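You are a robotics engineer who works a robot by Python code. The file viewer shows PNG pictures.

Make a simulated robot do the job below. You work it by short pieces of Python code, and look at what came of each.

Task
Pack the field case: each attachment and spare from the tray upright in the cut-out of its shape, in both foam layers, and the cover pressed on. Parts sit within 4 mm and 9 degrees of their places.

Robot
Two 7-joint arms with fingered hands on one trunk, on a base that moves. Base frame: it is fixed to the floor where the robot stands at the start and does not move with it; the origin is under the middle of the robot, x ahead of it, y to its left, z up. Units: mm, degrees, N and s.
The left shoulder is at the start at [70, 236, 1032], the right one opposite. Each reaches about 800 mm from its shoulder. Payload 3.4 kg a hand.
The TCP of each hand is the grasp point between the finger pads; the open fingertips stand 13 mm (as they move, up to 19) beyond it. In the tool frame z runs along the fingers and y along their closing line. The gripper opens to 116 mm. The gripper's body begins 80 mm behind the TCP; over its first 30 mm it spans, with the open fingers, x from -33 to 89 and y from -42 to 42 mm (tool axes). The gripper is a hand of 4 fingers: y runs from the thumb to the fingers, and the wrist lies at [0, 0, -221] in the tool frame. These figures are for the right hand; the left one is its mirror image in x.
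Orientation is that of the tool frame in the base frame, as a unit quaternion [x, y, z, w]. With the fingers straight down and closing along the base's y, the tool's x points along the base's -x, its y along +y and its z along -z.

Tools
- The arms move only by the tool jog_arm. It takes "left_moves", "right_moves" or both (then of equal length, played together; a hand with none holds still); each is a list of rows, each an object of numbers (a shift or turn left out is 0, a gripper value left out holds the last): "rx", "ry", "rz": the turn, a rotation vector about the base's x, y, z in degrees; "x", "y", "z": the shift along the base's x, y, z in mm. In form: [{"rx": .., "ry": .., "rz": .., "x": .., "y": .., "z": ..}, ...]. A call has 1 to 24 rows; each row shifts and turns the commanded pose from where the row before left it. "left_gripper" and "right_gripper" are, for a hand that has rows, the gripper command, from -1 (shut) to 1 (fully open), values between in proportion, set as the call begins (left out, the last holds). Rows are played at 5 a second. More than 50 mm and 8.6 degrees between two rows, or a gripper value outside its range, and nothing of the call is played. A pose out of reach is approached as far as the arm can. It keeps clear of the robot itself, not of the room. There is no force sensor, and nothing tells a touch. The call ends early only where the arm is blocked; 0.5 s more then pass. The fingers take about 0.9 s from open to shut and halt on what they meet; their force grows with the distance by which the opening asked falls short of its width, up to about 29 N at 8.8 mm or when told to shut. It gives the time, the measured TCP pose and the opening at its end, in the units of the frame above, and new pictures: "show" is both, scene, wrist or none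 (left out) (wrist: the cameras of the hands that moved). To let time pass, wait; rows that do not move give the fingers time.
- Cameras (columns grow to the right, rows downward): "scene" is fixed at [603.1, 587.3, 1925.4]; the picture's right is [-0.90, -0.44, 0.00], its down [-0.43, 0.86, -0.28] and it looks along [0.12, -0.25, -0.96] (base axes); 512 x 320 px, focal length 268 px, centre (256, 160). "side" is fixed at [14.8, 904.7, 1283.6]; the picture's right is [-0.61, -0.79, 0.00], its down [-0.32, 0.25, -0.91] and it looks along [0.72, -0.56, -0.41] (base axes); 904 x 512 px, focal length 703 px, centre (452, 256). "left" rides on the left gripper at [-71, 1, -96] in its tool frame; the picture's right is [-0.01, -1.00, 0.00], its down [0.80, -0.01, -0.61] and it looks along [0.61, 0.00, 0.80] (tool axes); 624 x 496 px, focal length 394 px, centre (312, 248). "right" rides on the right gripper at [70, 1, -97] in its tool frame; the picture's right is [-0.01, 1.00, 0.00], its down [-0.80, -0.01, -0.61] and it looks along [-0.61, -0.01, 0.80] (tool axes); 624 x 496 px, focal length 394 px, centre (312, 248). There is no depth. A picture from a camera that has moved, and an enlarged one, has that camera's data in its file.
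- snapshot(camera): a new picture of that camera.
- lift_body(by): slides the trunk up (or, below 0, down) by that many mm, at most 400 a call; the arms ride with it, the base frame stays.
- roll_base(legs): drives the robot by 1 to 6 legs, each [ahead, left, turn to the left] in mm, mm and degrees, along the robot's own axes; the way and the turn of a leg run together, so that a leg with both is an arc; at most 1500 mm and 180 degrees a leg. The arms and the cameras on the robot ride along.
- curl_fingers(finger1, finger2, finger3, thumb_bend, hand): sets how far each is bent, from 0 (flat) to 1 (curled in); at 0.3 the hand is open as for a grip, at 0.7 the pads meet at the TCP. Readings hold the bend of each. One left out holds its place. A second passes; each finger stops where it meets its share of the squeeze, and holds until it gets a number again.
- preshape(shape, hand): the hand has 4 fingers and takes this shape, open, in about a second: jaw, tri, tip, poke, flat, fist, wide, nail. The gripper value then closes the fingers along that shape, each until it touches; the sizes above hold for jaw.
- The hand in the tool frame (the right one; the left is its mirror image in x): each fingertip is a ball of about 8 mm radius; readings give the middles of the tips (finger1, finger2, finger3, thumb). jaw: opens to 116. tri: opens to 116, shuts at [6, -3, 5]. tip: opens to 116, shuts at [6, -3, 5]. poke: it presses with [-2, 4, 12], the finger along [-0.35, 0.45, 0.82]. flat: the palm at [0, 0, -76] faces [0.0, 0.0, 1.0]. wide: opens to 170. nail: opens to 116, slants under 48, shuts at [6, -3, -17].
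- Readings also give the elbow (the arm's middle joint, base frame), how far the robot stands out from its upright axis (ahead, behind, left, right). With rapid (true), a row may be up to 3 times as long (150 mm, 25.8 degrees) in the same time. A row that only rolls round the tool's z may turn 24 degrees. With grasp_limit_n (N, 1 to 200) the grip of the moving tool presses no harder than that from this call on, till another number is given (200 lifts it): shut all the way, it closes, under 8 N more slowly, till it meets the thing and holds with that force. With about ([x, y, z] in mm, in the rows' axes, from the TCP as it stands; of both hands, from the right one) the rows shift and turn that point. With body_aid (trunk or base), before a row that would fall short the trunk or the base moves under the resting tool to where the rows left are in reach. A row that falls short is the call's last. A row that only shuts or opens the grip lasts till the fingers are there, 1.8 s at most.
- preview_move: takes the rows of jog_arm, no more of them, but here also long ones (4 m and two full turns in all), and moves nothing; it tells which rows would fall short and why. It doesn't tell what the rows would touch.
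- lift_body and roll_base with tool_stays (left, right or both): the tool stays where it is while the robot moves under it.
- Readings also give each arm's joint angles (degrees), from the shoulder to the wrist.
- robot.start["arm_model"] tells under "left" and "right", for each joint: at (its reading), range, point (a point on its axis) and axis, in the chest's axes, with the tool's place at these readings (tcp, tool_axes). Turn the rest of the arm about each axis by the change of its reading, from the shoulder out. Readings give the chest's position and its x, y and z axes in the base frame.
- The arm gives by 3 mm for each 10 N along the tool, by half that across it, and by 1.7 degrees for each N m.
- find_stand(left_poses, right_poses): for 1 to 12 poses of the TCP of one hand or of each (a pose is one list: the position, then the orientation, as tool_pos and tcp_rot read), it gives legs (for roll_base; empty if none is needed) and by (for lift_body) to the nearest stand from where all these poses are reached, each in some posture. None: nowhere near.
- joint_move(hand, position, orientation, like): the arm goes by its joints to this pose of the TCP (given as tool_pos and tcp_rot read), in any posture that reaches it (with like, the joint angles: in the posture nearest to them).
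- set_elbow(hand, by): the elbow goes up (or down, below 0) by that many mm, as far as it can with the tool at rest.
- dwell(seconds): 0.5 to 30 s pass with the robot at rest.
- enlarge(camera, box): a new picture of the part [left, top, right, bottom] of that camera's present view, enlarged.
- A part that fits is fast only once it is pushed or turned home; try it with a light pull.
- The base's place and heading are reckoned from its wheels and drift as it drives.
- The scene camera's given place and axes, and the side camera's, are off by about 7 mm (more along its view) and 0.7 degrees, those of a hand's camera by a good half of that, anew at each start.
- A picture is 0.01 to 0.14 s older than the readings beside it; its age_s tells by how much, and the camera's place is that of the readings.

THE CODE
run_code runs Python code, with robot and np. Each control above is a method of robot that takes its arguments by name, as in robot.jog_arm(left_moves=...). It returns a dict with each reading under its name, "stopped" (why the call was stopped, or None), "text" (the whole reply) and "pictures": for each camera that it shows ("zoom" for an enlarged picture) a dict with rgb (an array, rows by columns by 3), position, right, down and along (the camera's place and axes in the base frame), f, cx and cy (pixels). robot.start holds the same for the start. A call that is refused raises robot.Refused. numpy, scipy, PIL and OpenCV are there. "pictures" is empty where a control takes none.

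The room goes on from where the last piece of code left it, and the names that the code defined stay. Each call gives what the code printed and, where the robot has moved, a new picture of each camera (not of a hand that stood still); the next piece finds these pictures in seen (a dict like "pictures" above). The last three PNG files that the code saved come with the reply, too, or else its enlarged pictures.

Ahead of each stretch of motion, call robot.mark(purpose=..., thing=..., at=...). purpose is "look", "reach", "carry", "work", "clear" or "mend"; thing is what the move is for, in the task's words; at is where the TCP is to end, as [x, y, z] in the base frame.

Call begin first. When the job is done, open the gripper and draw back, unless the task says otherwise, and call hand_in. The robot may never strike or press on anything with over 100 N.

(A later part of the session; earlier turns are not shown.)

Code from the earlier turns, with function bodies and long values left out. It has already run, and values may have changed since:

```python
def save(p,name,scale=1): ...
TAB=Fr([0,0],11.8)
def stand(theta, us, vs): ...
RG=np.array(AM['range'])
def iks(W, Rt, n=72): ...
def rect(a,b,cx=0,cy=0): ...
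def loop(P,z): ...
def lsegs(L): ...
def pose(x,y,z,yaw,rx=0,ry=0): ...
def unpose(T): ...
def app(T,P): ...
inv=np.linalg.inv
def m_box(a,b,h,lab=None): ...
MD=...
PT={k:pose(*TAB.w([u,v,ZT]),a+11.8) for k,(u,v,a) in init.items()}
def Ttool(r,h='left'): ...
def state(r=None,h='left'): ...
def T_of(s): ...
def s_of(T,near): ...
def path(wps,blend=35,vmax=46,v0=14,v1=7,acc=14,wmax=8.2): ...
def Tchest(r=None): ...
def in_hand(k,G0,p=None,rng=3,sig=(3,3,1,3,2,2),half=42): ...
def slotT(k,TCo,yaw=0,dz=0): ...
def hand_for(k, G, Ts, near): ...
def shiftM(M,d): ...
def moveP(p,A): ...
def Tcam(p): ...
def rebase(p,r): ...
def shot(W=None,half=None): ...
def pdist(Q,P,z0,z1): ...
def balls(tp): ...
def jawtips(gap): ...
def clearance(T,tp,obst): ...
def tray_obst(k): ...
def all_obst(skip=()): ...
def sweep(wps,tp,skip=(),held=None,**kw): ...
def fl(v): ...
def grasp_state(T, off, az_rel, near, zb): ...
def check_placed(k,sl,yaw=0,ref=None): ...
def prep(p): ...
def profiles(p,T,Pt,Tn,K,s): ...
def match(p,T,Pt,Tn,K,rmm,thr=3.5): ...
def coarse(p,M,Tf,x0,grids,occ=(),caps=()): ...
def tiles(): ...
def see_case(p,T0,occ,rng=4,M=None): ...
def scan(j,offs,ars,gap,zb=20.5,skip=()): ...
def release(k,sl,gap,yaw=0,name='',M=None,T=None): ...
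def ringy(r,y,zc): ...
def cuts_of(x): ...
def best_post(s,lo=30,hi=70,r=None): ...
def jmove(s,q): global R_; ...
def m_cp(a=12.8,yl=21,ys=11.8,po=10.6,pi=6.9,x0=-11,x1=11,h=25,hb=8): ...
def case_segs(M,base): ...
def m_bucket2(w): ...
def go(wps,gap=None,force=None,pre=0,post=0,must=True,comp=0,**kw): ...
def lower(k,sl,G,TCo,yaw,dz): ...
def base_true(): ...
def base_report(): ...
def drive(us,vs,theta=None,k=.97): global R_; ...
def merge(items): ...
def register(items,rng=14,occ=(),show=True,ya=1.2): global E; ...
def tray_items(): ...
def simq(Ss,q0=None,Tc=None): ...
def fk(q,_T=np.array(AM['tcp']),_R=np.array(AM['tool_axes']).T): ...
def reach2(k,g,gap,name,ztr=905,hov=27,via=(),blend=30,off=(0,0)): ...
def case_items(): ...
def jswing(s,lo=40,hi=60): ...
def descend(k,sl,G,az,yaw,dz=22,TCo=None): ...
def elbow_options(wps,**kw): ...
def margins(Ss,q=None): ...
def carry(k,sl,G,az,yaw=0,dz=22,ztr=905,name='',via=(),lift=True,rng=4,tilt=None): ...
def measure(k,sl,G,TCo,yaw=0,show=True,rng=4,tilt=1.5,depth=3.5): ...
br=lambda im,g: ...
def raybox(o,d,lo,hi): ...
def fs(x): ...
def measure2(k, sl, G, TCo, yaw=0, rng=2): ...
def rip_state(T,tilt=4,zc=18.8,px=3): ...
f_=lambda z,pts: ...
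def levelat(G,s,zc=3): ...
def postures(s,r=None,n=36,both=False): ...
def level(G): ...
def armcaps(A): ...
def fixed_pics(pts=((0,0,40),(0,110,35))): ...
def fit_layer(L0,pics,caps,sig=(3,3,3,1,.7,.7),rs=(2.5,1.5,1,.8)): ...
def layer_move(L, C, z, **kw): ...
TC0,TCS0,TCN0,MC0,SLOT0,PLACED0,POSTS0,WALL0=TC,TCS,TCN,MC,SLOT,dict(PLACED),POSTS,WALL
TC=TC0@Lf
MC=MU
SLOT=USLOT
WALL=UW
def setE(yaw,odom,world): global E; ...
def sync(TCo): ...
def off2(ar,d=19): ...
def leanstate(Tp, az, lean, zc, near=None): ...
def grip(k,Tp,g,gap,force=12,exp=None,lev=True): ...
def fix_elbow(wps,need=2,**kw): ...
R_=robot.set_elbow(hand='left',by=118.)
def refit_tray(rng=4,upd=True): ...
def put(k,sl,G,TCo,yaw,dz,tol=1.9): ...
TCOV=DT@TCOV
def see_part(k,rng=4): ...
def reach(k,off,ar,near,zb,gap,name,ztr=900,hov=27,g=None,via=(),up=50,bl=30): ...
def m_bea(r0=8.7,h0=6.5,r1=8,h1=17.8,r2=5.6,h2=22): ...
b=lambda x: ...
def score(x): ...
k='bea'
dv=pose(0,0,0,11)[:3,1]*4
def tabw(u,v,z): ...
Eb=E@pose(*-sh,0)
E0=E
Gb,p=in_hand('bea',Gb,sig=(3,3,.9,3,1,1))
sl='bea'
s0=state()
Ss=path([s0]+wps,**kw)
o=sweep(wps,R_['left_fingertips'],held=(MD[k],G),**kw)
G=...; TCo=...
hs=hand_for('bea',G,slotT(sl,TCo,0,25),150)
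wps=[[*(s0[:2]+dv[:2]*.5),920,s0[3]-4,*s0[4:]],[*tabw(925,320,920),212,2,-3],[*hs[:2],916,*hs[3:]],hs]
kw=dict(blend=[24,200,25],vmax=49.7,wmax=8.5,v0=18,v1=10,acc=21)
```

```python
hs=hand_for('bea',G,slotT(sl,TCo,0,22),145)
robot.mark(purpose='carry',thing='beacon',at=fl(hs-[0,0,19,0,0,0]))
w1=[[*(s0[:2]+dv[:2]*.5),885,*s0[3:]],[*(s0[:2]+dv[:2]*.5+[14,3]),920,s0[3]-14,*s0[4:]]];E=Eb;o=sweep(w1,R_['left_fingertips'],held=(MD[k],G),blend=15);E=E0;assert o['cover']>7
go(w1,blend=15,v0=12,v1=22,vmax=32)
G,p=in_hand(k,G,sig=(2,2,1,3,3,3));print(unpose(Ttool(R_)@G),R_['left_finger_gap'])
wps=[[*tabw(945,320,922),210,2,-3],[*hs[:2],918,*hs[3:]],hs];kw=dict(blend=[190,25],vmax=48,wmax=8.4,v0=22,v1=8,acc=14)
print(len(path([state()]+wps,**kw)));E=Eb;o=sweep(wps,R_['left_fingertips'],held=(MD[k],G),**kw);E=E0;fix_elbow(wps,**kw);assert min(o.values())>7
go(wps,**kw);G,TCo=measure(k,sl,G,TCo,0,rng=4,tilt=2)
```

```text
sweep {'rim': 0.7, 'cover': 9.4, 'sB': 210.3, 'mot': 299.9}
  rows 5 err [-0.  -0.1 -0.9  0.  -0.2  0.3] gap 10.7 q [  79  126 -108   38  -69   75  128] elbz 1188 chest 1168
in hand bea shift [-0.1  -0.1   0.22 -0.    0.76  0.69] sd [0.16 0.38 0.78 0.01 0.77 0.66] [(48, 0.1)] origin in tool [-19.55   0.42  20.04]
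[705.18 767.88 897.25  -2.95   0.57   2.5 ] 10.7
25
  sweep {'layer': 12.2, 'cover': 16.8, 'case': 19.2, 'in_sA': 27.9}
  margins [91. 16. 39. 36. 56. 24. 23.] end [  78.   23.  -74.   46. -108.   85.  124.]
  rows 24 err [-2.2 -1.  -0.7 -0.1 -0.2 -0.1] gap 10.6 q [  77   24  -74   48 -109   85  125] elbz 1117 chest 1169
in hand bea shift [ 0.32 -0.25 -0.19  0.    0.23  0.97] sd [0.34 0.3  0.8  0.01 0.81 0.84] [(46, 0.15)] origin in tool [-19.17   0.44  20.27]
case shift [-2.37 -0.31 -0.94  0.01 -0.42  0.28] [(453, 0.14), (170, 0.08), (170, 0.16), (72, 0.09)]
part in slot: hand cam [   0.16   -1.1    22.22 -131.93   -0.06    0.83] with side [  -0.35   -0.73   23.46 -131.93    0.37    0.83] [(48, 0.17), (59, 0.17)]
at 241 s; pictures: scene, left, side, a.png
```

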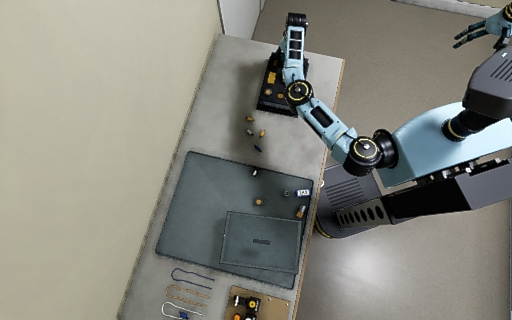

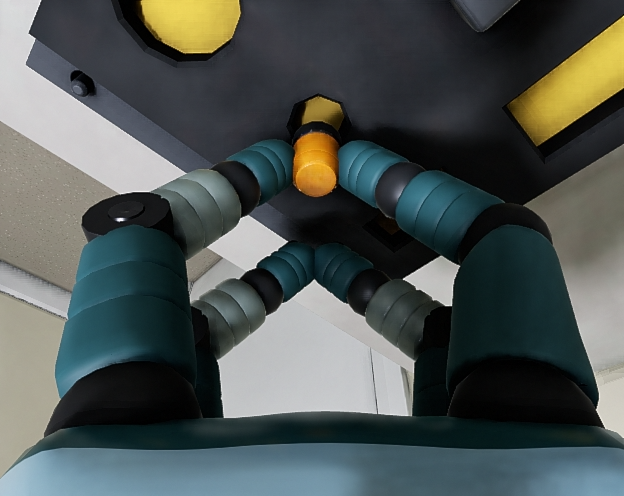

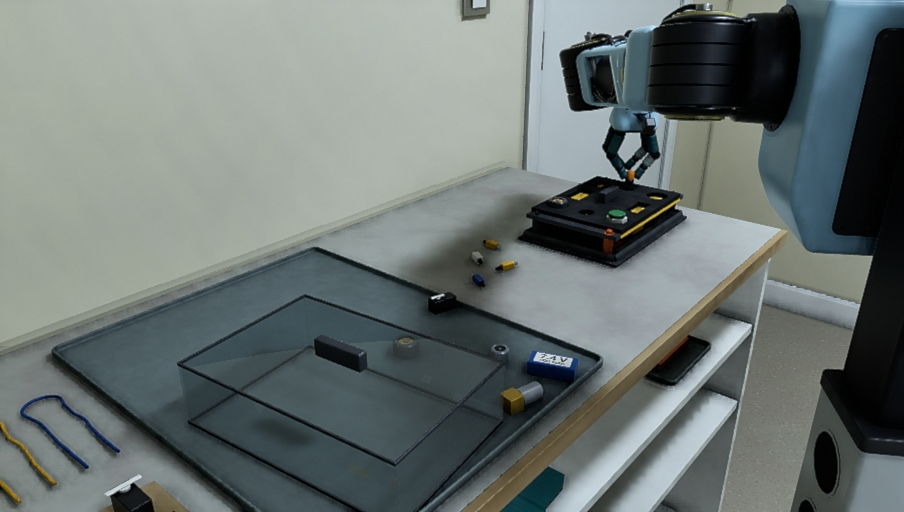

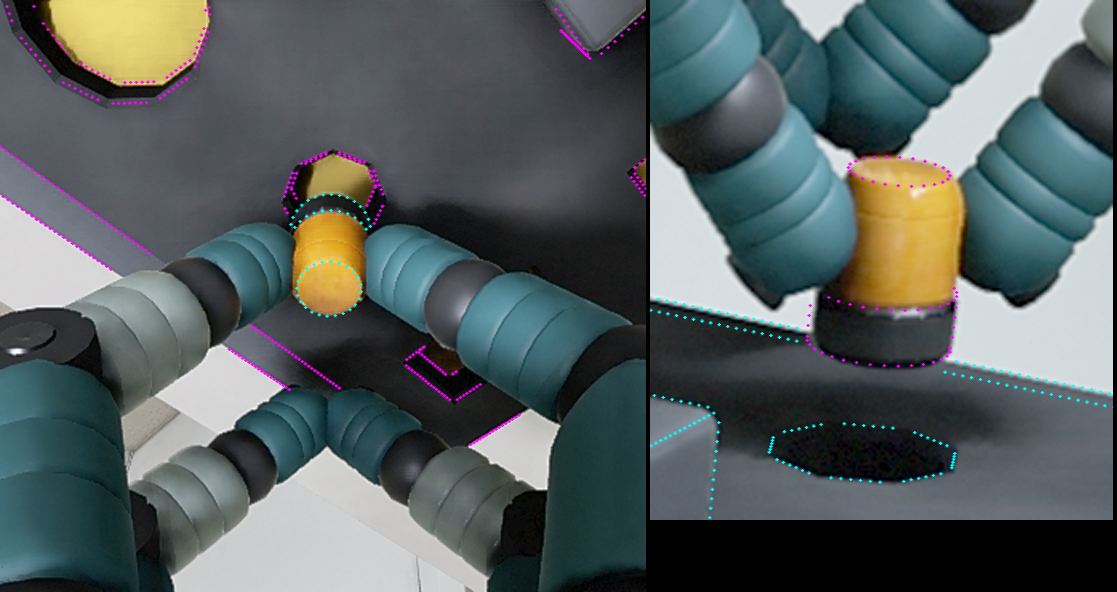

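```python
def level(G,keep=None):
    s=state();keep=np.hypot(*s[4:])>4 if keep is None else keep
    return levelat(G,s if keep else np.zeros(6),10)
G,TCo=put(k,sl,G,TCo,0,4.2)
```

```text
rows 5 err [ 1.4  1.7  1.6  0.2 -0.2 -0.1] gap 10.6 q [  76   24  -74   48 -109   83  124] elbz 1113 chest 1169
in hand bea shift [ 0.37 -0.3  -0.38  0.   -0.94 -0.88] sd [0.38 0.36 0.76 0.01 0.85 0.83] [(43, 0.09)] origin in tool [-19.22   0.59  19.41]
case shift [ 0.87  0.55  1.3   0.4   0.06 -0.4 ] [(414, 0.1), (132, 0.09), (137, 0.16), (93, 0.05)]
part in slot: hand cam [   0.16    0.4     4.13 -132.16    1.44   -0.48] with side [   0.1     0.65    4.67 -132.17    1.63   -0.2 ] [(46, 0.16), (37, 0.22)]
  TCP over the slot floor 25.4
at 243 s; pictures: scene, left, side, a.png
```

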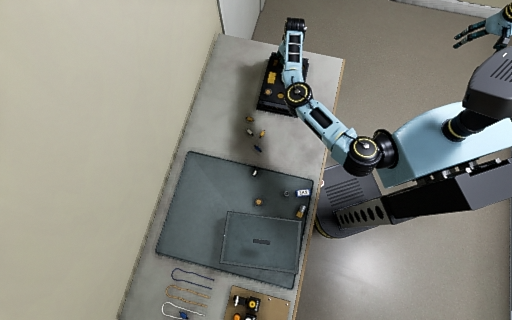

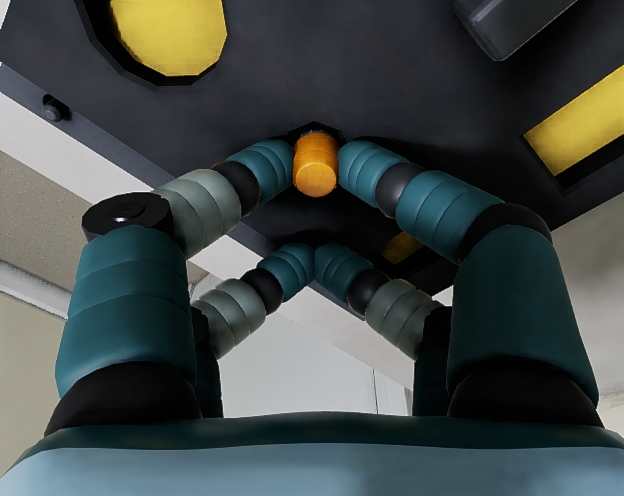

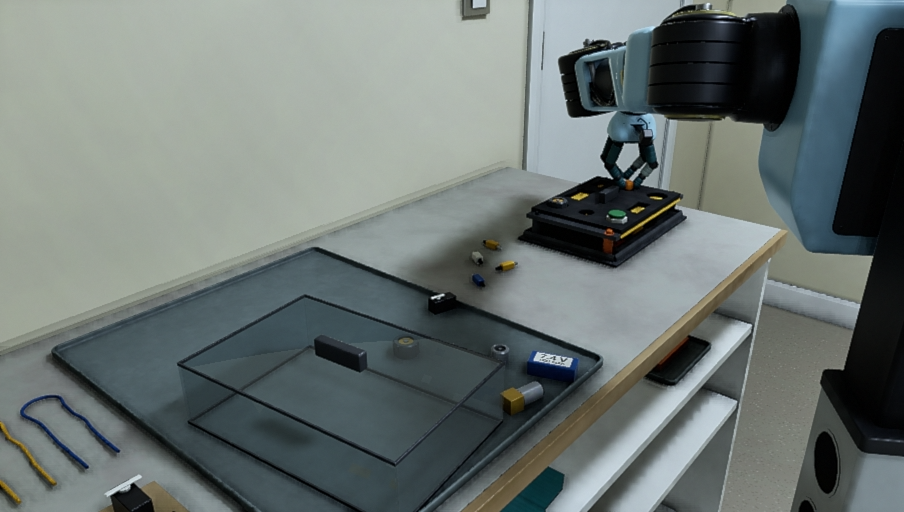

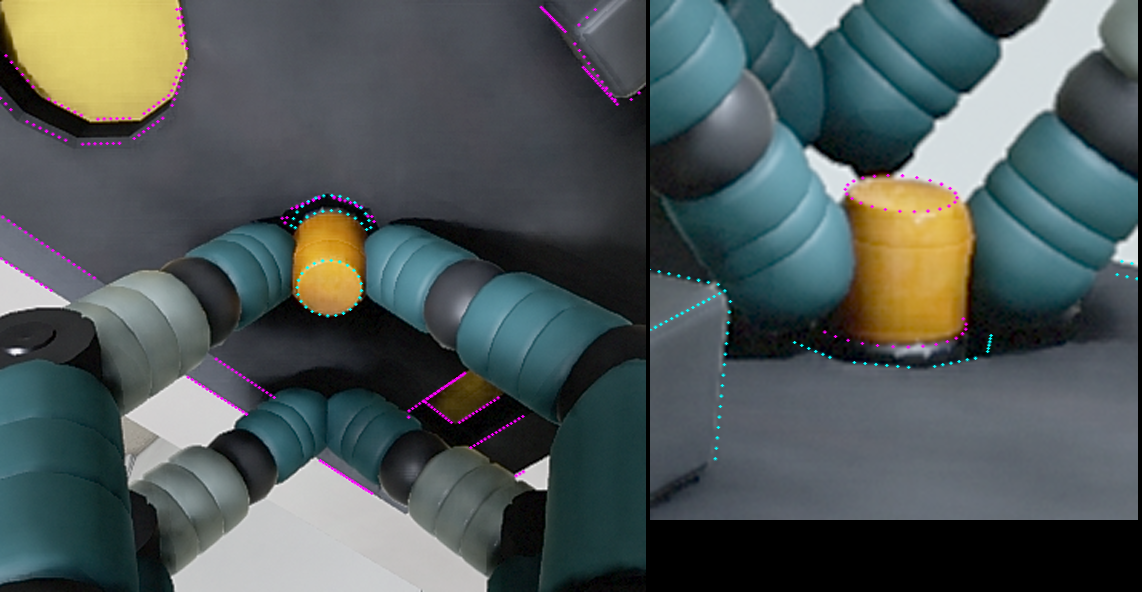

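```python
sync(TCo);release(k,sl,26,0,name='beacon');case_segs(MC,WALL)
print(unpose(Tchest()),R_['robot x, y, heading'],R_['right_tool_pos'],R_['chest position'])
for j,offs,ars,gp,zb in(('srv',[off2(90)],[90],25,20),('bat',[(0,0)],[90,-90],35,20.5),('mot',[(0,0)],[90,-90],27,20.5)): scan(j,offs,ars,gp,zb)
for a in(0,45,90,135,180):
    ar=a+11.8-unpose(PT['idl'])[3];scan('idl',[off2(ar)],[ar],31,20)
print({j:np.r_[TAB.l(PT[j][:3,3]),unpose(PT[j])[3]-11.8].round(1).tolist() for j in PT},TAB.l(TCOV[:3,3]),unpose(TCOV))
```

```text
[ 215.8   156.6  1168.8   -47.07    0.05    0.14] [213.8, 159.8, -47.2] [193.6, -309.6, 1117.7] [215.8, 156.6, 1168.8]
srv (np.float64(-1.1634144591899855e-15), np.float64(-19.0)) 90 az 75 {'rim': 4.4, 'sB': 87.6, 'idl': 96.7} self {'srv': 3.7}
bat (0, 0) 90 az 21 {'rim': 1.6, 'mot': 13.3, 'idl': 34.0} self {'bat': 3.5}
bat (0, 0) -90 az 201 {'rim': 1.6, 'mot': 13.3, 'idl': 34.0} self {'bat': 3.5}
mot (0, 0) 90 az 76 {'rim': 0.3, 'cover': 14.6, 'bat': 20.0} self {'mot': 3.2}
mot (0, 0) -90 az -104 {'rim': 0.3, 'cover': 14.6, 'bat': 20.0} self {'mot': 3.2}
idl (np.float64(-18.999999999999286), np.float64(-5.207440598334033e-06)) 1.5703387807874947e-05 az 0 {'bat': -8.3, 'mot': 26.3, 'rim': 40.1} self {'idl': 3.8}
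idl (np.float64(-13.43502516032734), np.float64(-13.435032524760457)) 45.0000157033878 az 45 {'bat': -8.3, 'rim': 24.6, 'mot': 32.3} self {'idl': 3.8}
idl (np.float64(5.2074405964575365e-06), np.float64(-18.999999999999286)) 90.0000157033878 az 90 {'bat': 5.2, 'rim': 30.2, 'mot': 41.6} self {'idl': 3.8}
idl (np.float64(13.435032524760459), np.float64(-13.435025160327339)) 135.00001570338782 az 135 {'bat': 5.9, 'rim': 24.6, 'cover': 53.1} self {'idl': 3.8}
idl (np.float64(18.999999999999286), np.float64(5.20744059951297e-06)) 180.00001570338782 az 180 {'bat': 25.0, 'rim': 40.1, 'cover': 46.6} self {'idl': 3.8}
{'sB': [747.6, 328.3, 802.7, -0.0], 'idl': [643.8, 267.1, 802.3, -0.0], 'srv': [790.6, 208.3, 802.7, -14.7], 'bat': [578.8, 246.2, 802.2, -69.0], 'mot': [570.9, 321.7, 802.6, -14.1]} [699.6 475.4 802.3] [587.6  608.42 802.3  -71.38   0.     0.  ]
at 244 s; pictures: scene, left, side
```

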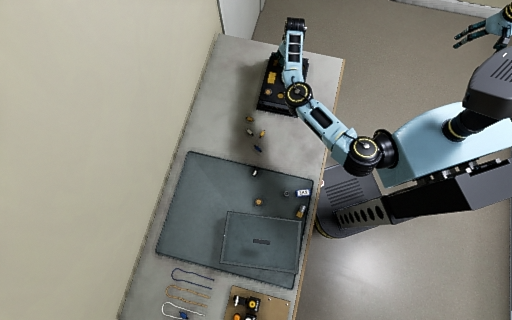

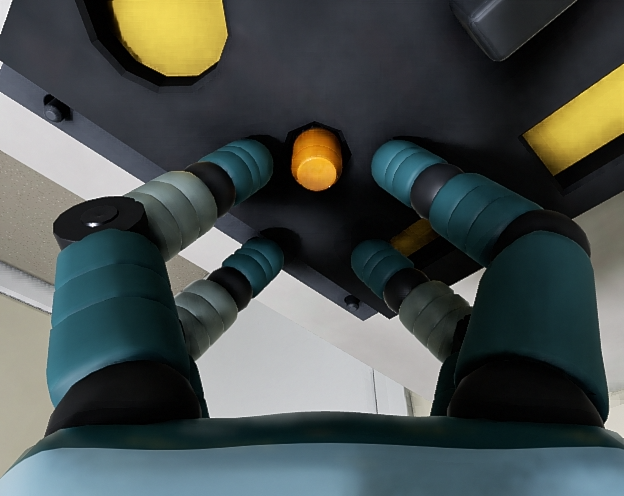

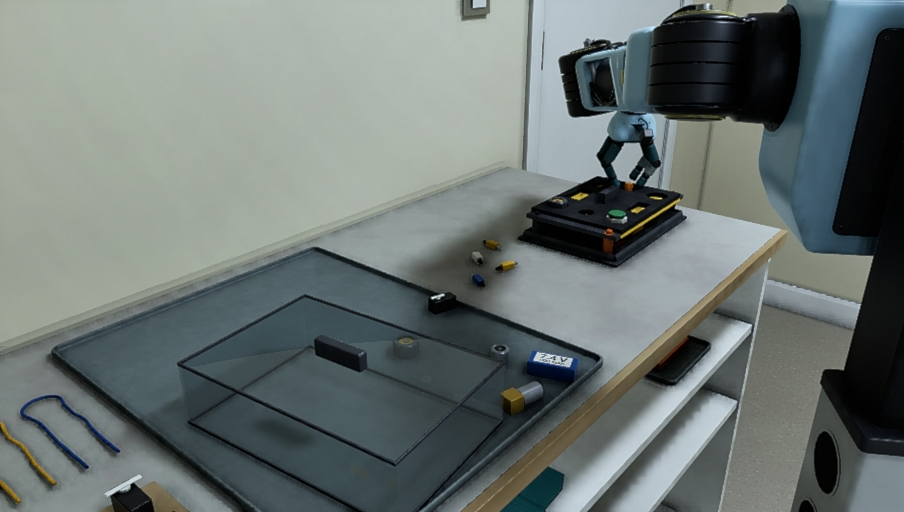

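```python
import time
def W6(u,v,z,az): return np.r_[TAB.w([u,v,0])[:2],z,az+11.8,0,0]
def slotW(sl,az,d=0,z=23):
    c=app(TC,[*SLOT[sl],z]);t=np.radians(az+11.8);return np.r_[c[:2]-d*np.array([np.cos(t),np.sin(t)]),c[2],az+11.8,0,0]
JOBS={'srv':(W6(786,190,822.5,75),slotW('srv',91,19)),'sB':(W6(748,328,822.5,90),slotW('sB',90)),'bat':(W6(579,246,823,21),slotW('bat',91)),
'idl':(W6(644,248,822.5,90),slotW('idl',90,19)),'mot':(W6(571,322,823,76),slotW('mot',91))}
COVJ=(W6(699.6,475.4,895,6.8),np.r_[TC[:2,3],897,102.9,0,0])
def up(s,z): return np.r_[s[:2],z,s[3:]]
def Tst(th,vs,zc,gap=30):
    t=np.radians(th);us=533-gap-(102*(np.cos(t)+np.sin(t))+120)+70*np.cos(t)+236*np.sin(t);st=stand(th,us,vs);return pose(st.o[0],st.o[1],zc,st.a),us
def bestm(s,Tc):
    T=inv(Tc)@T_of(s);P=[x for x in iks(app(T,[0,0,-221.4]),T[:3,:3],18) if x[1][5]>0 and x[1][2]<0];return max([x[3] for x in P]+[-99])
t0=time.time();res=[]
for th in(30,40,50):
  for vs in(-30,0,30):
    for zc in(1200,1240,1280):
        Tc,us=Tst(th,vs,zc);m={j:min(bestm(s,Tc) for s in(a,up(a,900),b,up(b,915))) for j,(a,b) in JOBS.items()};m['cov']=min(bestm(s,Tc) for s in(COVJ[0],up(COVJ[0],960),COVJ[1],up(COVJ[1],985)))
        print(th,vs,zc,round(us),{j:round(v) for j,v in m.items()})
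print(time.time()-t0)
```

```text
30 -30 1200 422 {'srv': 36, 'sB': 33, 'bat': 5, 'idl': 12, 'mot': 13, 'cov': -99}
30 -30 1240 422 {'srv': 40, 'sB': 37, 'bat': 13, 'idl': 18, 'mot': 20, 'cov': -99}
30 -30 1280 422 {'srv': 18, 'sB': 10, 'bat': 21, 'idl': 26, 'mot': 27, 'cov': -99}
30 0 1200 422 {'srv': 36, 'sB': 31, 'bat': 3, 'idl': 11, 'mot': 10, 'cov': 32}
30 0 1240 422 {'srv': 40, 'sB': 35, 'bat': 11, 'idl': 17, 'mot': 17, 'cov': 35}
30 0 1280 422 {'srv': 14, 'sB': 26, 'bat': 20, 'idl': 25, 'mot': 24, 'cov': 23}
30 30 1200 422 {'srv': 35, 'sB': 30, 'bat': 2, 'idl': 11, 'mot': 6, 'cov': 28}
30 30 1240 422 {'srv': 33, 'sB': 34, 'bat': 11, 'idl': 18, 'mot': 14, 'cov': 32}
30 30 1280 422 {'srv': 26, 'sB': 30, 'bat': 17, 'idl': 25, 'mot': 22, 'cov': 38}
40 -30 1200 445 {'srv': 24, 'sB': 24, 'bat': 9, 'idl': 8, 'mot': 20, 'cov': 27}
40 -30 1240 445 {'srv': 29, 'sB': 30, 'bat': 16, 'idl': 15, 'mot': 26, 'cov': -99}
40 -30 1280 445 {'srv': 35, 'sB': 37, 'bat': 23, 'idl': 23, 'mot': 22, 'cov': -99}
40 0 1200 445 {'srv': 25, 'sB': 21, 'bat': 5, 'idl': 5, 'mot': 16, 'cov': 32}
40 0 1240 445 {'srv': 30, 'sB': 27, 'bat': 13, 'idl': 13, 'mot': 22, 'cov': 33}
40 0 1280 445 {'srv': 35, 'sB': 33, 'bat': 20, 'idl': 22, 'mot': 28, 'cov': 22}
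40 30 1200 445 {'srv': 27, 'sB': 19, 'bat': 1, 'idl': 3, 'mot': 12, 'cov': 29}
40 30 1240 445 {'srv': 31, 'sB': 25, 'bat': 10, 'idl': 12, 'mot': 19, 'cov': 34}
40 30 1280 445 {'srv': 36, 'sB': 31, 'bat': 15, 'idl': 20, 'mot': 25, 'cov': 36}
50 -30 1200 465 {'srv': 14, 'sB': 26, 'bat': 15, 'idl': 13, 'mot': 21, 'cov': 15}
50 -30 1240 465 {'srv': 21, 'sB': 30, 'bat': 20, 'idl': 20, 'mot': 19, 'cov': 17}
50 -30 1280 465 {'srv': 28, 'sB': 37, 'bat': 24, 'idl': 26, 'mot': 4, 'cov': -99}
50 0 1200 465 {'srv': 14, 'sB': 21, 'bat': 11, 'idl': 9, 'mot': 21, 'cov': 15}
50 0 1240 465 {'srv': 20, 'sB': 27, 'bat': 14, 'idl': 16, 'mot': 27, 'cov': 15}
50 0 1280 465 {'srv': 27, 'sB': 33, 'bat': 18, 'idl': 23, 'mot': 27, 'cov': 15}
50 30 1200 465 {'srv': 15, 'sB': 17, 'bat': 5, 'idl': 5, 'mot': 17, 'cov': 21}
50 30 1240 465 {'srv': 21, 'sB': 23, 'bat': 8, 'idl': 13, 'mot': 22, 'cov': 16}
50 30 1280 465 {'srv': 27, 'sB': 30, 'bat': 13, 'idl': 20, 'mot': 26, 'cov': 12}
7.127098321914673
at 244 s; pictures: none, as the robot has not moved
```

```python
def simseq(th,vs,zc,order,verbose=False):
    Tc,us=Tst(th,vs,zc);q=np.array(R_['left_joint angles'],float);s=s_of(Tc@inv(Tchest())@Ttool(R_),state()[3]+58-th);out={}
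    def run(w,name):
        nonlocal q,s
        Ss=path([s]+w,blend=40);Q=simq(Ss,q,Tc);q=Q[-1];s=Ss[-1];mg=np.minimum(Q-RG[:,0],RG[:,1]-Q).min(0);out[name]=(int(mg.min()),int(mg.argmin())+1)
        if verbose:print(name,mg.round(),q.round())
    for j in order:
        a,b=JOBS[j];run([up(s,max(s[2],918)),up(a,895),a],j+'<');run([up(a,900),up(b,918),b],j+'>')
    a,b=COVJ;run([up(s,925),up(a,940),a],'cov<');run([up(a,935),up(b,985),b],'cov>');return out
for th in(35,42,48):
  for vs in(0,20):
    for zc in(1250,1280):
        print(th,vs,zc,' '.join(f'{n}{m}/j{j}' for n,(m,j) in simseq(th,vs,zc,['srv','sB','bat','idl','mot']).items()))
```

```text
35 0 1250 srv<31/j6 srv>29/j6 sB<28/j3 sB>19/j4 bat<0/j4 bat>8/j4 idl<17/j2 idl>14/j4 mot<7/j2 mot>2/j4 cov<12/j4 cov>9/j6
35 0 1280 srv<31/j6 srv>33/j6 sB<23/j3 sB>22/j4 bat<3/j4 bat>11/j4 idl<20/j4 idl>17/j4 mot<12/j3 mot>-33/j2 cov<-33/j2 cov>-23/j2
35 20 1250 srv<31/j6 srv>29/j6 sB<29/j6 sB>19/j4 bat<0/j4 bat>6/j4 idl<16/j4 idl>13/j4 mot<8/j4 mot>1/j4 cov<12/j4 cov>10/j6
35 20 1280 srv<31/j6 srv>33/j6 sB<28/j3 sB>22/j4 bat<3/j4 bat>10/j4 idl<19/j4 idl>16/j4 mot<11/j4 mot>4/j4 cov<10/j3 cov>10/j3
42 0 1250 srv<30/j2 srv>29/j2 sB<19/j3 sB>15/j4 bat<-2/j4 bat>5/j4 idl<12/j2 idl>11/j4 mot<2/j2 mot>-27/j2 cov<-27/j2 cov>-17/j2
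42 0 1280 srv<31/j6 srv>34/j6 sB<10/j3 sB>10/j3 bat<1/j4 bat>9/j4 idl<17/j4 idl>14/j4 mot<9/j4 mot>2/j4 cov<8/j3 cov>8/j3
42 20 1250 srv<31/j6 srv>30/j6 sB<22/j2 sB>16/j4 bat<-3/j4 bat>4/j4 idl<13/j4 idl>10/j4 mot<3/j2 mot>-30/j2 cov<-30/j2 cov>-20/j2
42 20 1280 srv<31/j6 srv>34/j6 sB<15/j3 sB>15/j3 bat<0/j4 bat>7/j4 idl<16/j4 idl>13/j4 mot<8/j4 mot>2/j4 cov<12/j4 cov>14/j3
48 0 1250 srv<24/j2 srv>23/j2 sB<15/j2 sB>13/j4 bat<-4/j4 bat>3/j4 idl<9/j2 idl>8/j2 mot<4/j4 mot>-2/j4 cov<2/j2 cov>3/j2
48 0 1280 srv<28/j2 srv>28/j2 sB<6/j3 sB>6/j3 bat<0/j4 bat>6/j3 idl<15/j4 idl>12/j4 mot<-2/j3 mot>-2/j3 cov<8/j2 cov>8/j2
48 20 1250 srv<25/j2 srv>24/j2 sB<15/j2 sB>13/j4 bat<-5/j4 bat>1/j4 idl<10/j2 idl>7/j4 mot<2/j4 mot>-3/j4 cov<2/j2 cov>3/j2
48 20 1280 srv<29/j2 srv>29/j2 sB<9/j3 sB>9/j3 bat<-1/j4 bat>5/j4 idl<14/j4 idl>11/j4 mot<0/j3 mot>0/j3 cov<7/j2 cov>8/j2
at 244 s; pictures: none, as the robot has not moved
```

```python
def simseq(th,vs,zc,order,verbose=False,vu=790):
    Tc,us=Tst(th,vs,zc);q=np.array(R_['left_joint angles'],float);s=s_of(Tc@inv(Tchest())@Ttool(R_),state()[3]+58-th);out={}
    def run(w,name,via):
        nonlocal q,s
        if via:w=[w[0],np.r_[W6(vu,130,0,0)[:2],(w[0][2:]+w[1][2:])/2]]+w[1:]
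        Ss=path([s]+w,blend=[40,200,30] if via else 40);Q=simq(Ss,q,Tc);q=Q[-1];s=Ss[-1];mg=np.minimum(Q-RG[:,0],RG[:,1]-Q).min(0);out[name]=(int(mg.min()),int(mg.argmin())+1)
        if verbose:print(name,len(Ss),mg.round(),q.round())
    for j in order:
        a,b=JOBS[j];v=j in('bat','mot','idl');run([up(s,max(s[2],918)),up(a,895),a],j+'<',v);run([up(a,900),up(b,918),b],j+'>',v)
    a,b=COVJ;run([up(s,925),up(a,940),a],'cov<',1);run([up(a,935),up(b,985),b],'cov>',1);return out
for th in(36,42):
  for vs in(0,15):
    for zc in(1255,1280):
        print(th,vs,zc,' '.join(f'{n}{m}/j{j}' for n,(m,j) in simseq(th,vs,zc,['srv','sB','bat','idl','mot']).items()))
simseq(40,5,1265,['srv','sB','bat','idl','mot'],True)
```

```text
36 0 1255 srv<31/j6 srv>30/j6 sB<26/j3 sB>19/j4 bat<8/j2 bat>8/j2 idl<17/j2 idl>16/j2 mot<7/j2 mot>6/j2 cov<13/j3 cov>13/j3
36 0 1280 srv<31/j6 srv>33/j6 sB<21/j3 sB>21/j3 bat<15/j2 bat>14/j2 idl<22/j2 idl>21/j2 mot<9/j3 mot>9/j3 cov<-2/j3 cov>-2/j3
36 15 1255 srv<31/j6 srv>30/j6 sB<29/j3 sB>19/j4 bat<9/j2 bat>8/j2 idl<18/j2 idl>16/j2 mot<7/j2 mot>6/j2 cov<19/j3 cov>14/j6
36 15 1280 srv<31/j6 srv>33/j6 sB<25/j3 sB>21/j4 bat<16/j2 bat>15/j2 idl<23/j2 idl>21/j2 mot<11/j3 mot>11/j3 cov<8/j3 cov>8/j3
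42 0 1255 srv<31/j2 srv>30/j2 sB<18/j3 sB>16/j4 bat<4/j2 bat>3/j2 idl<12/j2 idl>11/j2 mot<1/j2 mot>0/j2 cov<16/j2 cov>14/j6
42 0 1280 srv<31/j6 srv>34/j6 sB<10/j3 sB>10/j3 bat<10/j3 bat>10/j3 idl<18/j2 idl>17/j2 mot<3/j3 mot>3/j3 cov<6/j3 cov>6/j3
42 15 1255 srv<31/j6 srv>30/j6 sB<20/j3 sB>16/j4 bat<5/j2 bat>4/j2 idl<13/j2 idl>11/j2 mot<1/j2 mot>0/j2 cov<15/j2 cov>14/j6
42 15 1280 srv<31/j6 srv>34/j6 sB<14/j3 sB>14/j3 bat<10/j3 bat>10/j3 idl<18/j2 idl>18/j2 mot<4/j3 mot>4/j3 cov<11/j3 cov>11/j3
srv< 18 [94. 35. 44. 36. 55. 31. 48.] [  49.  102. -103.   91.  -78.   38.    6.]
srv> 18 [102.  34.  44.  35.  56.  32. 100.] [  65.   28.  -78.   56. -108.   78.   68.]
sB< 21 [102.  27.  19.  31.  56.  32.  98.] [  67.  109. -128.   74.  -54.   37.  -15.]
sB> 21 [103.  25.  19.  18.  49.  28.  80.] [  57.   38.  -77.   90. -115.   82.   91.]
bat< 21 [110.   9.  16.  18.  49.  28.  80.] [  52.  126. -131.  117. -106.   16.  -35.]
bat> 19 [108.   8.  16.  18.  54.  31. 101.] [  56.   49.  -71.   80. -110.   79.   70.]
idl< 18 [107.  17.  28.  26.  54.  32. 101.] [  44.  118. -119.  109.  -84.   18.   20.]
idl> 17 [107.  15.  28.  26.  52.  35.  94.] [  47.   64.  -69.  103. -112.   76.   78.]
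mot< 19 [105.   6.   9.  27.  52.  35.  94.] [  62.  132. -138.  103.  -72.   21.  -25.]
mot> 21 [102.   5.   9.  24.  46.  28.  81.] [  45.   53.  -67.  106. -118.   83.   90.]
cov< 22 [83. 20. 14. 22. 46. 27. 45.] [  87.  118. -133.   45.  -53.   60. -127.]
cov> 23 [83. 19. 14. 26. 46. 16. 45.] [  42.   50.  -54.   97. -118.   90.   79.]
at 244 s; pictures: none, as the robot has not moved
```

```python
robot.mark(purpose='clear',thing='beacon',at=fl(state()+[0,0,100,0,0,0]));R_=robot.lift_body(by=100.);print(R_['stopped'],state(),R_['chest position'])
save(check_placed('bea','bea'),'b.png')
Tc,us=Tst(35,12,1268);print(us)
robot.mark(purpose='reach',thing='servo',at=fl(app(inv(E),JOBS['srv'][0][:3])));drive(us,12,35,k=.98);print(state(),np.round(R_['left_joint angles']))
```

```text
None [ 824.5  -151.1   972.9   144.8    -4.5    -4.34] [216.9, 156.6, 1268.8]
placed bea [ 0.31 -0.23  0.04 -0.    1.05  0.61] [(32, 0.11), (10, 0.58)]
433.64637705379243
  leg [ 173.2 -166.1   23.1]
  stopped None 248.7
  base u,v 242.5 -144.8 theta 35.2 gap to shelves 28.4 shoulder [436.   8.]
[ 943.6  -131.3   973.7   167.59   -2.37   -5.85] [  76.   25.  -75.   49. -108.   82.  125.]
at 249 s; pictures: scene, right, left, side, b.png
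```

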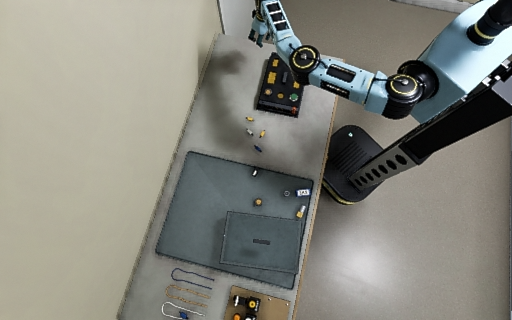

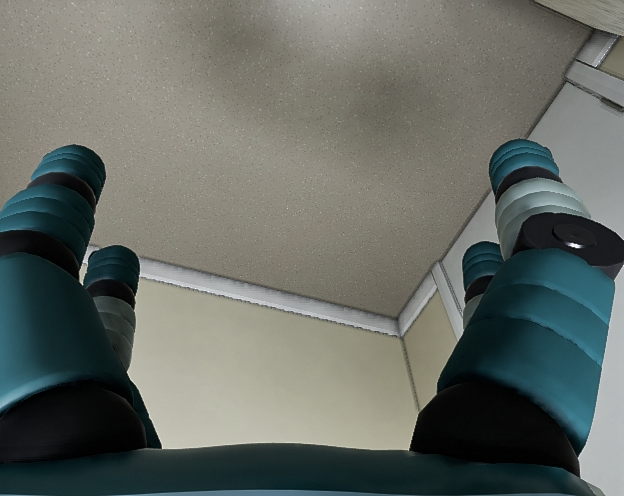

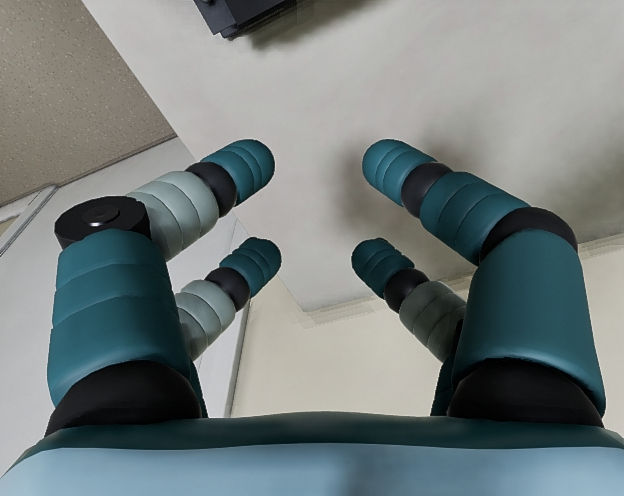

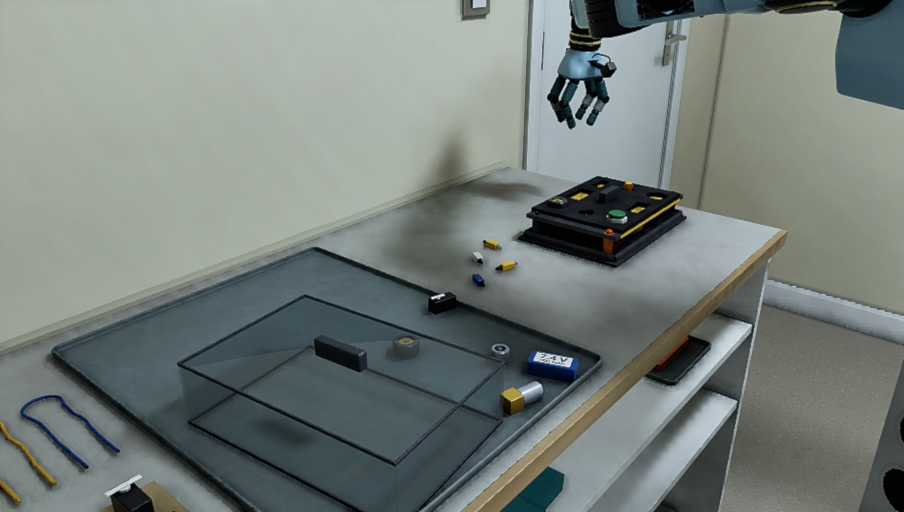

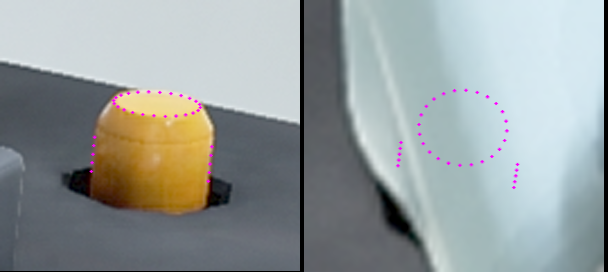

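```python
E1=E.copy()
MB={'segs':lsegs(loop(rect(194.6,292),-3.5))}
im=register([(MC,TC),(MB,TC0)],rng=12,ya=0,show=False);save(im[:200,150:500].repeat(2,0).repeat(2,1),'r.png');print(unpose(E),unpose(E1))
if np.linalg.norm((E@Ttool(R_))[:3,3]-(E1@Ttool(R_))[:3,3])>14: E=E1
k='srv';ar=90;off=off2(ar);Tp=inv(E)@PT[k];g=grasp_state(Tp,off,ar,90,20);h=g+[0,0,29,0,0,0];s0=state()
wps=[[*h[:2],905,*h[3:]],h];kw=dict(blend=45);o=sweep(wps,jawtips(26),**kw);fix_elbow(wps,**kw);assert min(o.values())>10
robot.mark(purpose='reach',thing='servo',at=fl(g));go(wps,**kw);Tp,p=see_part(k,12);print('in tool',app(inv(Ttool(R_)),app(Tp,[*off,0])))
```

```text
register [ 1.7  -1.88  0.21  0.36] sd [0.78 0.83 0.98 0.37] [(78, 0.05)]
  base u,v 242.3 -138.4 theta 35.6 gap to shelves 28.4 shoulder [437.  13.]
[ 4.25 -5.89 -2.19  0.54  0.    0.  ] [  5.21 -13.71  -1.98   0.9    0.     0.  ]
  sweep {'srv': 18.8, 'rim': 30.1, 'in_sA': 62.4, 'layer': 68.1}
  margins [94. 38. 50. 38. 56. 32. 47.] end [ 52. 104. -97.  95. -83.  45.   9.]
Traceback (most recent call last):
  File "code146", line 6, in <module>
    wps=[[*h[:2],905,*h[3:]],h];kw=dict(blend=45);o=sweep(wps,jawtips(26),**kw);fix_elbow(wps,**kw);assert min(o.values())>10
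                                                                                ~~~~~~~~~^^^^^^^^^^
  File "code123", line 3, in fix_elbow
    assert mg.min()>need and Q[-1,1]<88,'posture'
           ^^^^^^^^^^^^^^^^^^^^^^^^^^^^
AssertionError: posture
at 249 s; pictures: r.png
```

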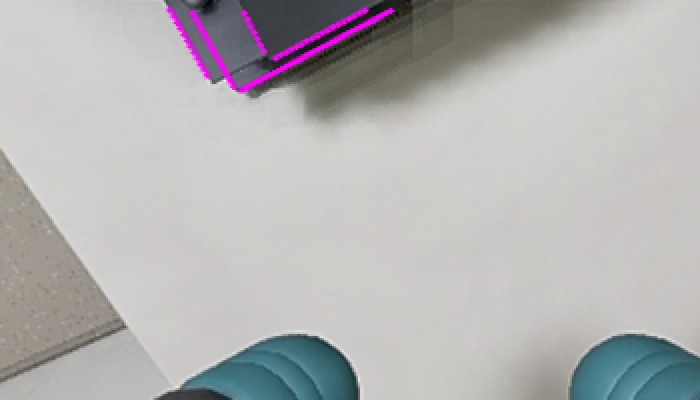

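```python
def fix_elbow(wps,need=2,**kw):
    Ss=path([state()]+list(wps),**kw);mg,Q=margins(Ss);print('  margins',mg.round(),'end',Q[-1].round(),'rows',len(Ss)-1)
    assert mg.min()>need and len(Ss)<=25 and (Q[-1,1]<88 or TAB.l(app(E,Ss[-1][:3]))[1]>100),'posture'
fix_elbow(wps,**kw);robot.mark(purpose='reach',thing='servo',at=fl(g));go(wps,**kw);Tp,p=see_part(k,10);print('in tool',app(inv(Ttool(R_)),app(Tp,[*off,0])))
```

```text
margins [94. 38. 50. 38. 56. 32. 47.] end [ 52. 104. -97.  95. -83.  45.   9.] rows 16
  rows 16 err [ 1.2 -0.1 -0.4  0.2 -0.2  0.3] gap 25.9 q [ 50 103 -96  95 -83  45   9] elbz 1290 chest 1269
part srv shift [4.27 0.61 0.08 0.76] [(124, 0.1)]
in tool [-1.1  -3.5  48.47]
at 253 s; pictures: scene, left, side, a.png
```

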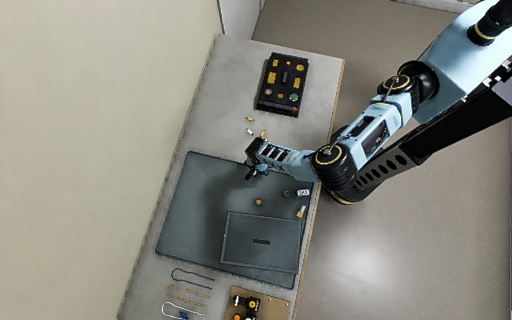

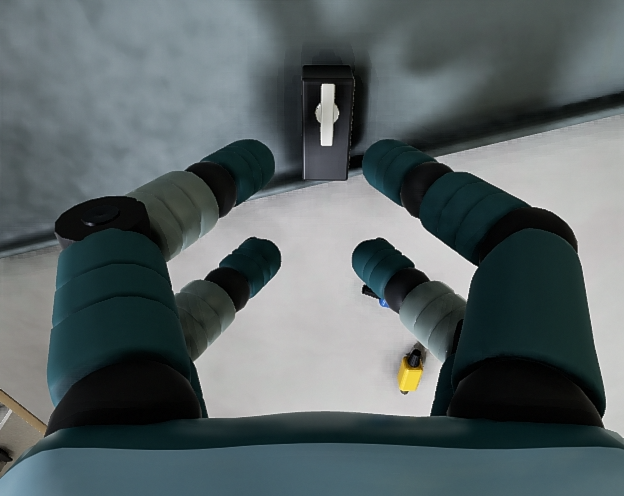

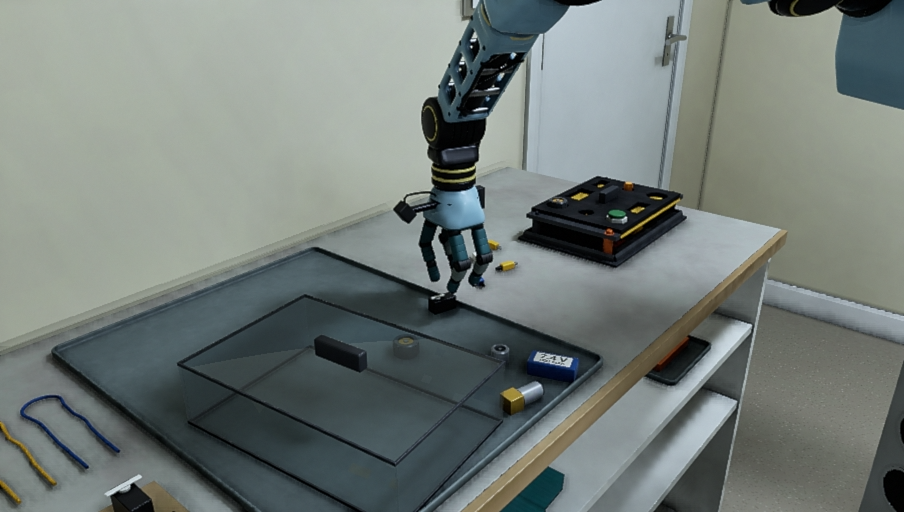

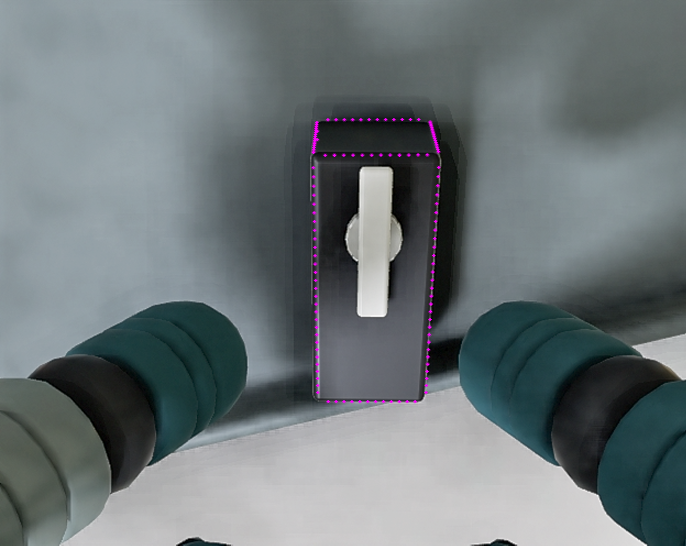

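```python
c=app(TC,[60,-120,0]);setE(.95,app(inv(E),c),c);print('servo residual',Tp[:3,3]-(inv(E)@PT[k])[:3,3])
MD['srv']=m_box(17.5,37.2,20);MD['srv']['prisms'].append((rect(5,22,0,7),20,24.5,'h'))
g=grasp_state(Tp,off,ar,90,20.3);G=grip(k,Tp,g,7,12,(9,20));assert abs(G[0,3]+19)<3 and abs(G[1,3])<2.5
sl='srv';G,TCo=carry(k,sl,G,103,0,22,918,'servo');print(R_['left_finger_gap'],R_['left_fingertips'])
```

```text
servo residual [ 0.43 -0.44  0.08]
  rows 5 err [-1.3 -1.6  0.6 -0.1 -0.2 -0.2] gap 25.9 q [ 48  98 -98  91 -82  41  10] elbz 1274 chest 1269
  grip gap 12.8 [[-18.8, 15.2, 3.0], [18.9, 6.0, 0.9], [18.1, -4.7, 1.4], [-18.7, -14.0, 3.6]]
in hand srv shift [-1.04 -1.17  0.41 -1.21 -0.04 -0.13] sd [0.15 0.18 0.39 0.31 0.34 0.43] [(99, 0.13)] origin in tool [-20.09   0.65  20.48]
  sweep {'rim': 0.0, 'layer': 12.2, 'case': 19.2, 'in_bea': 32.1}
  margins [101.  38.  49.  35.  55.  30. 101.] end [  67.   23.  -78.   54. -109.   81.   68.] rows 17
  rows 17 err [2.5 0.6 0.5 0.  0.6 0.1] gap 13.1 q [  67   23  -78   54 -109   81   68] elbz 1175 chest 1268
in hand srv shift [ 0.16 -0.79  0.35  0.92 -1.26 -0.89] sd [0.19 0.17 0.34 0.32 0.41 0.6 ] [(103, 0.05)] origin in tool [-19.29   0.66  20.11]
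case shift [ 1.62 -1.   -0.89  0.46 -0.4   0.34] [(254, 0.13), (60, 0.18), (55, 0.04), (76, 0.12)]
part in slot: hand cam [ 1.14  0.69 24.07  0.49 -0.52 -1.  ] with side [ 0.88 -0.53 21.31  0.82  0.36  0.51] [(101, 0.17), (98, 0.2)]
13.1 [[-18.8, 15.2, 3.0], [19.5, 7.3, 0.7], [18.1, -4.7, 1.4], [-18.7, -13.6, 4.0]]
at 260 s; pictures: scene, left, side, g.png, a.png
```

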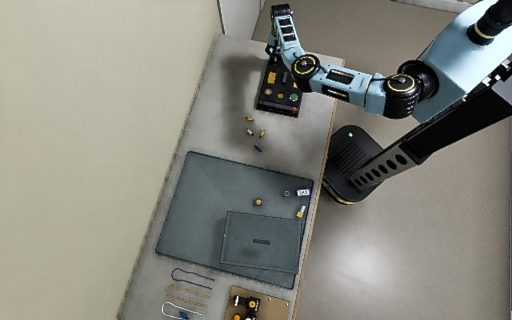

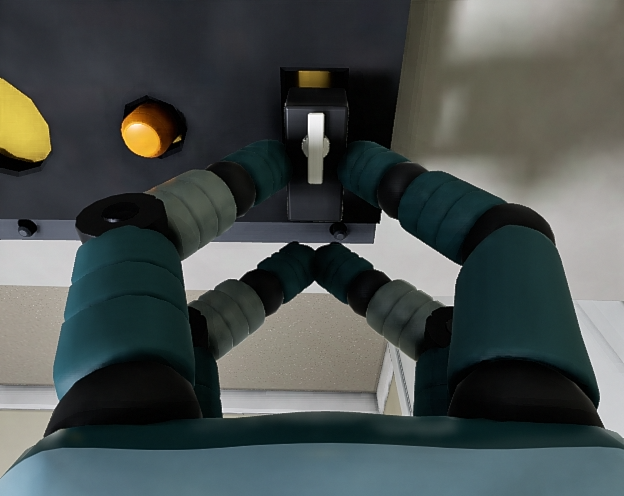

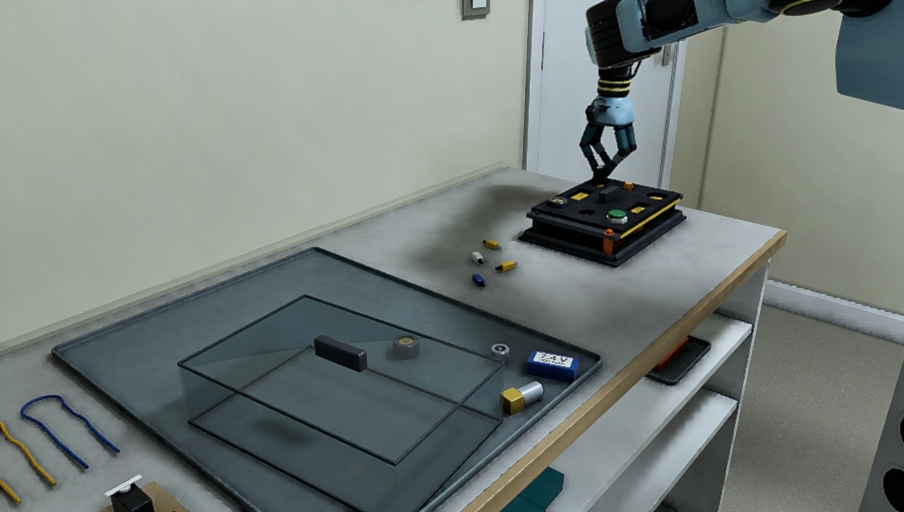

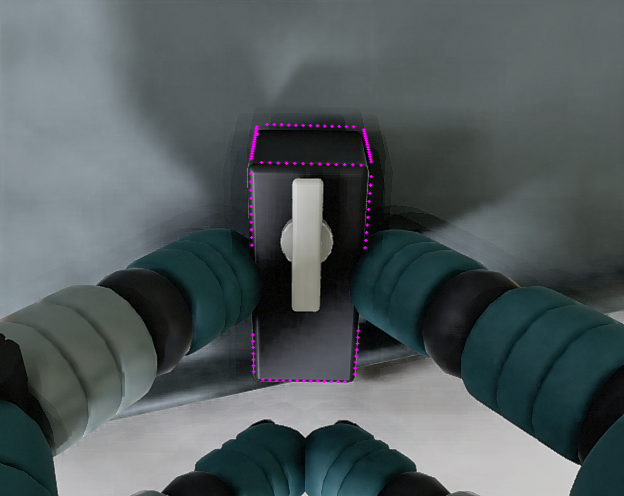

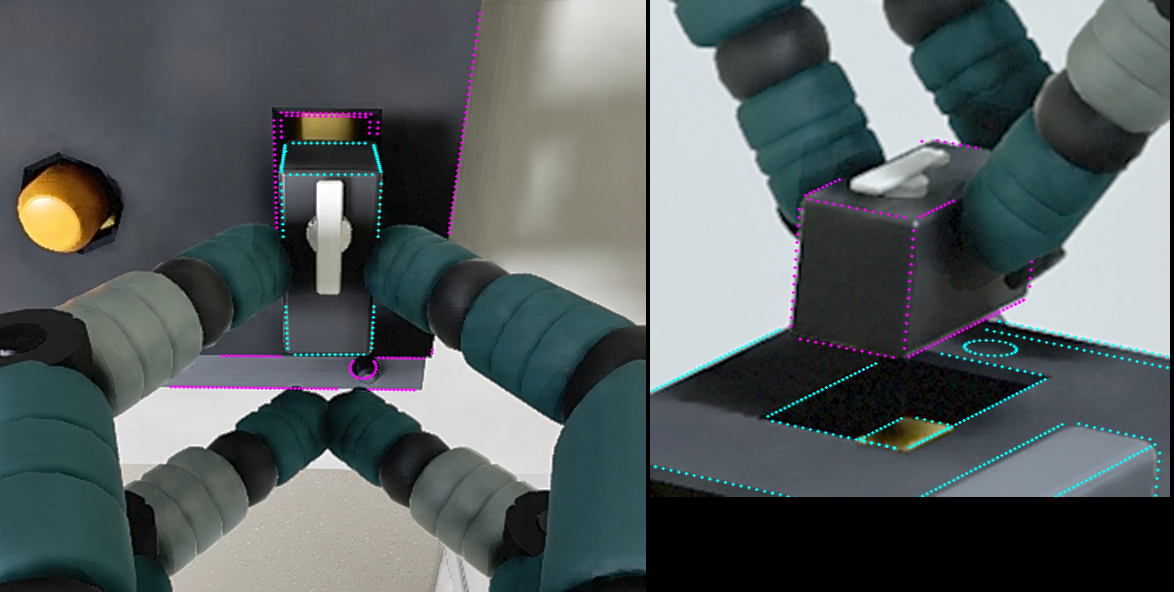

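```python
TCo=TCo@pose(0,.3,0,0);G,TCo=put(k,sl,G,TCo,0,3.4)
```

```text
rows 4 err [-1.5  0.8 -0.9 -0.  -0.1  0.1] gap 13.1 q [  66   23  -78   53 -109   78   66] elbz 1164 chest 1268
in hand srv shift [-0.67  1.85  2.33 -0.84  0.83  0.28] sd [0.37 0.28 0.46 0.35 0.53 1.11] [(84, 0.12)] origin in tool [-19.97   1.24  20.52]
case shift [-0.63  0.4  -1.66  0.21 -0.22  0.06] [(202, 0.09), (9, 0.35), (36, 0.04), (60, 0.04)]
part in slot: hand cam [-0.01  2.41  6.56 -1.05  0.45  1.05] with side [-0.4   2.9   7.53 -0.61  0.93  2.02] [(89, 0.07), (40, 0.15)]
  TCP over the slot floor 27.0
Traceback (most recent call last):
  File "code149", line 1, in <module>
    TCo=TCo@pose(0,.3,0,0);G,TCo=put(k,sl,G,TCo,0,3.4)
                                 ~~~^^^^^^^^^^^^^^^^^^
  File "code124", line 6, in put
    if not ok: GP['G']=G;GP['TCo']=TCo;raise RuntimeError('not seated')
                                       ^^^^^^^^^^^^^^^^^^^^^^^^^^^^^^^^
RuntimeError: not seated
at 261 s; pictures: scene, left, side, a.png
```

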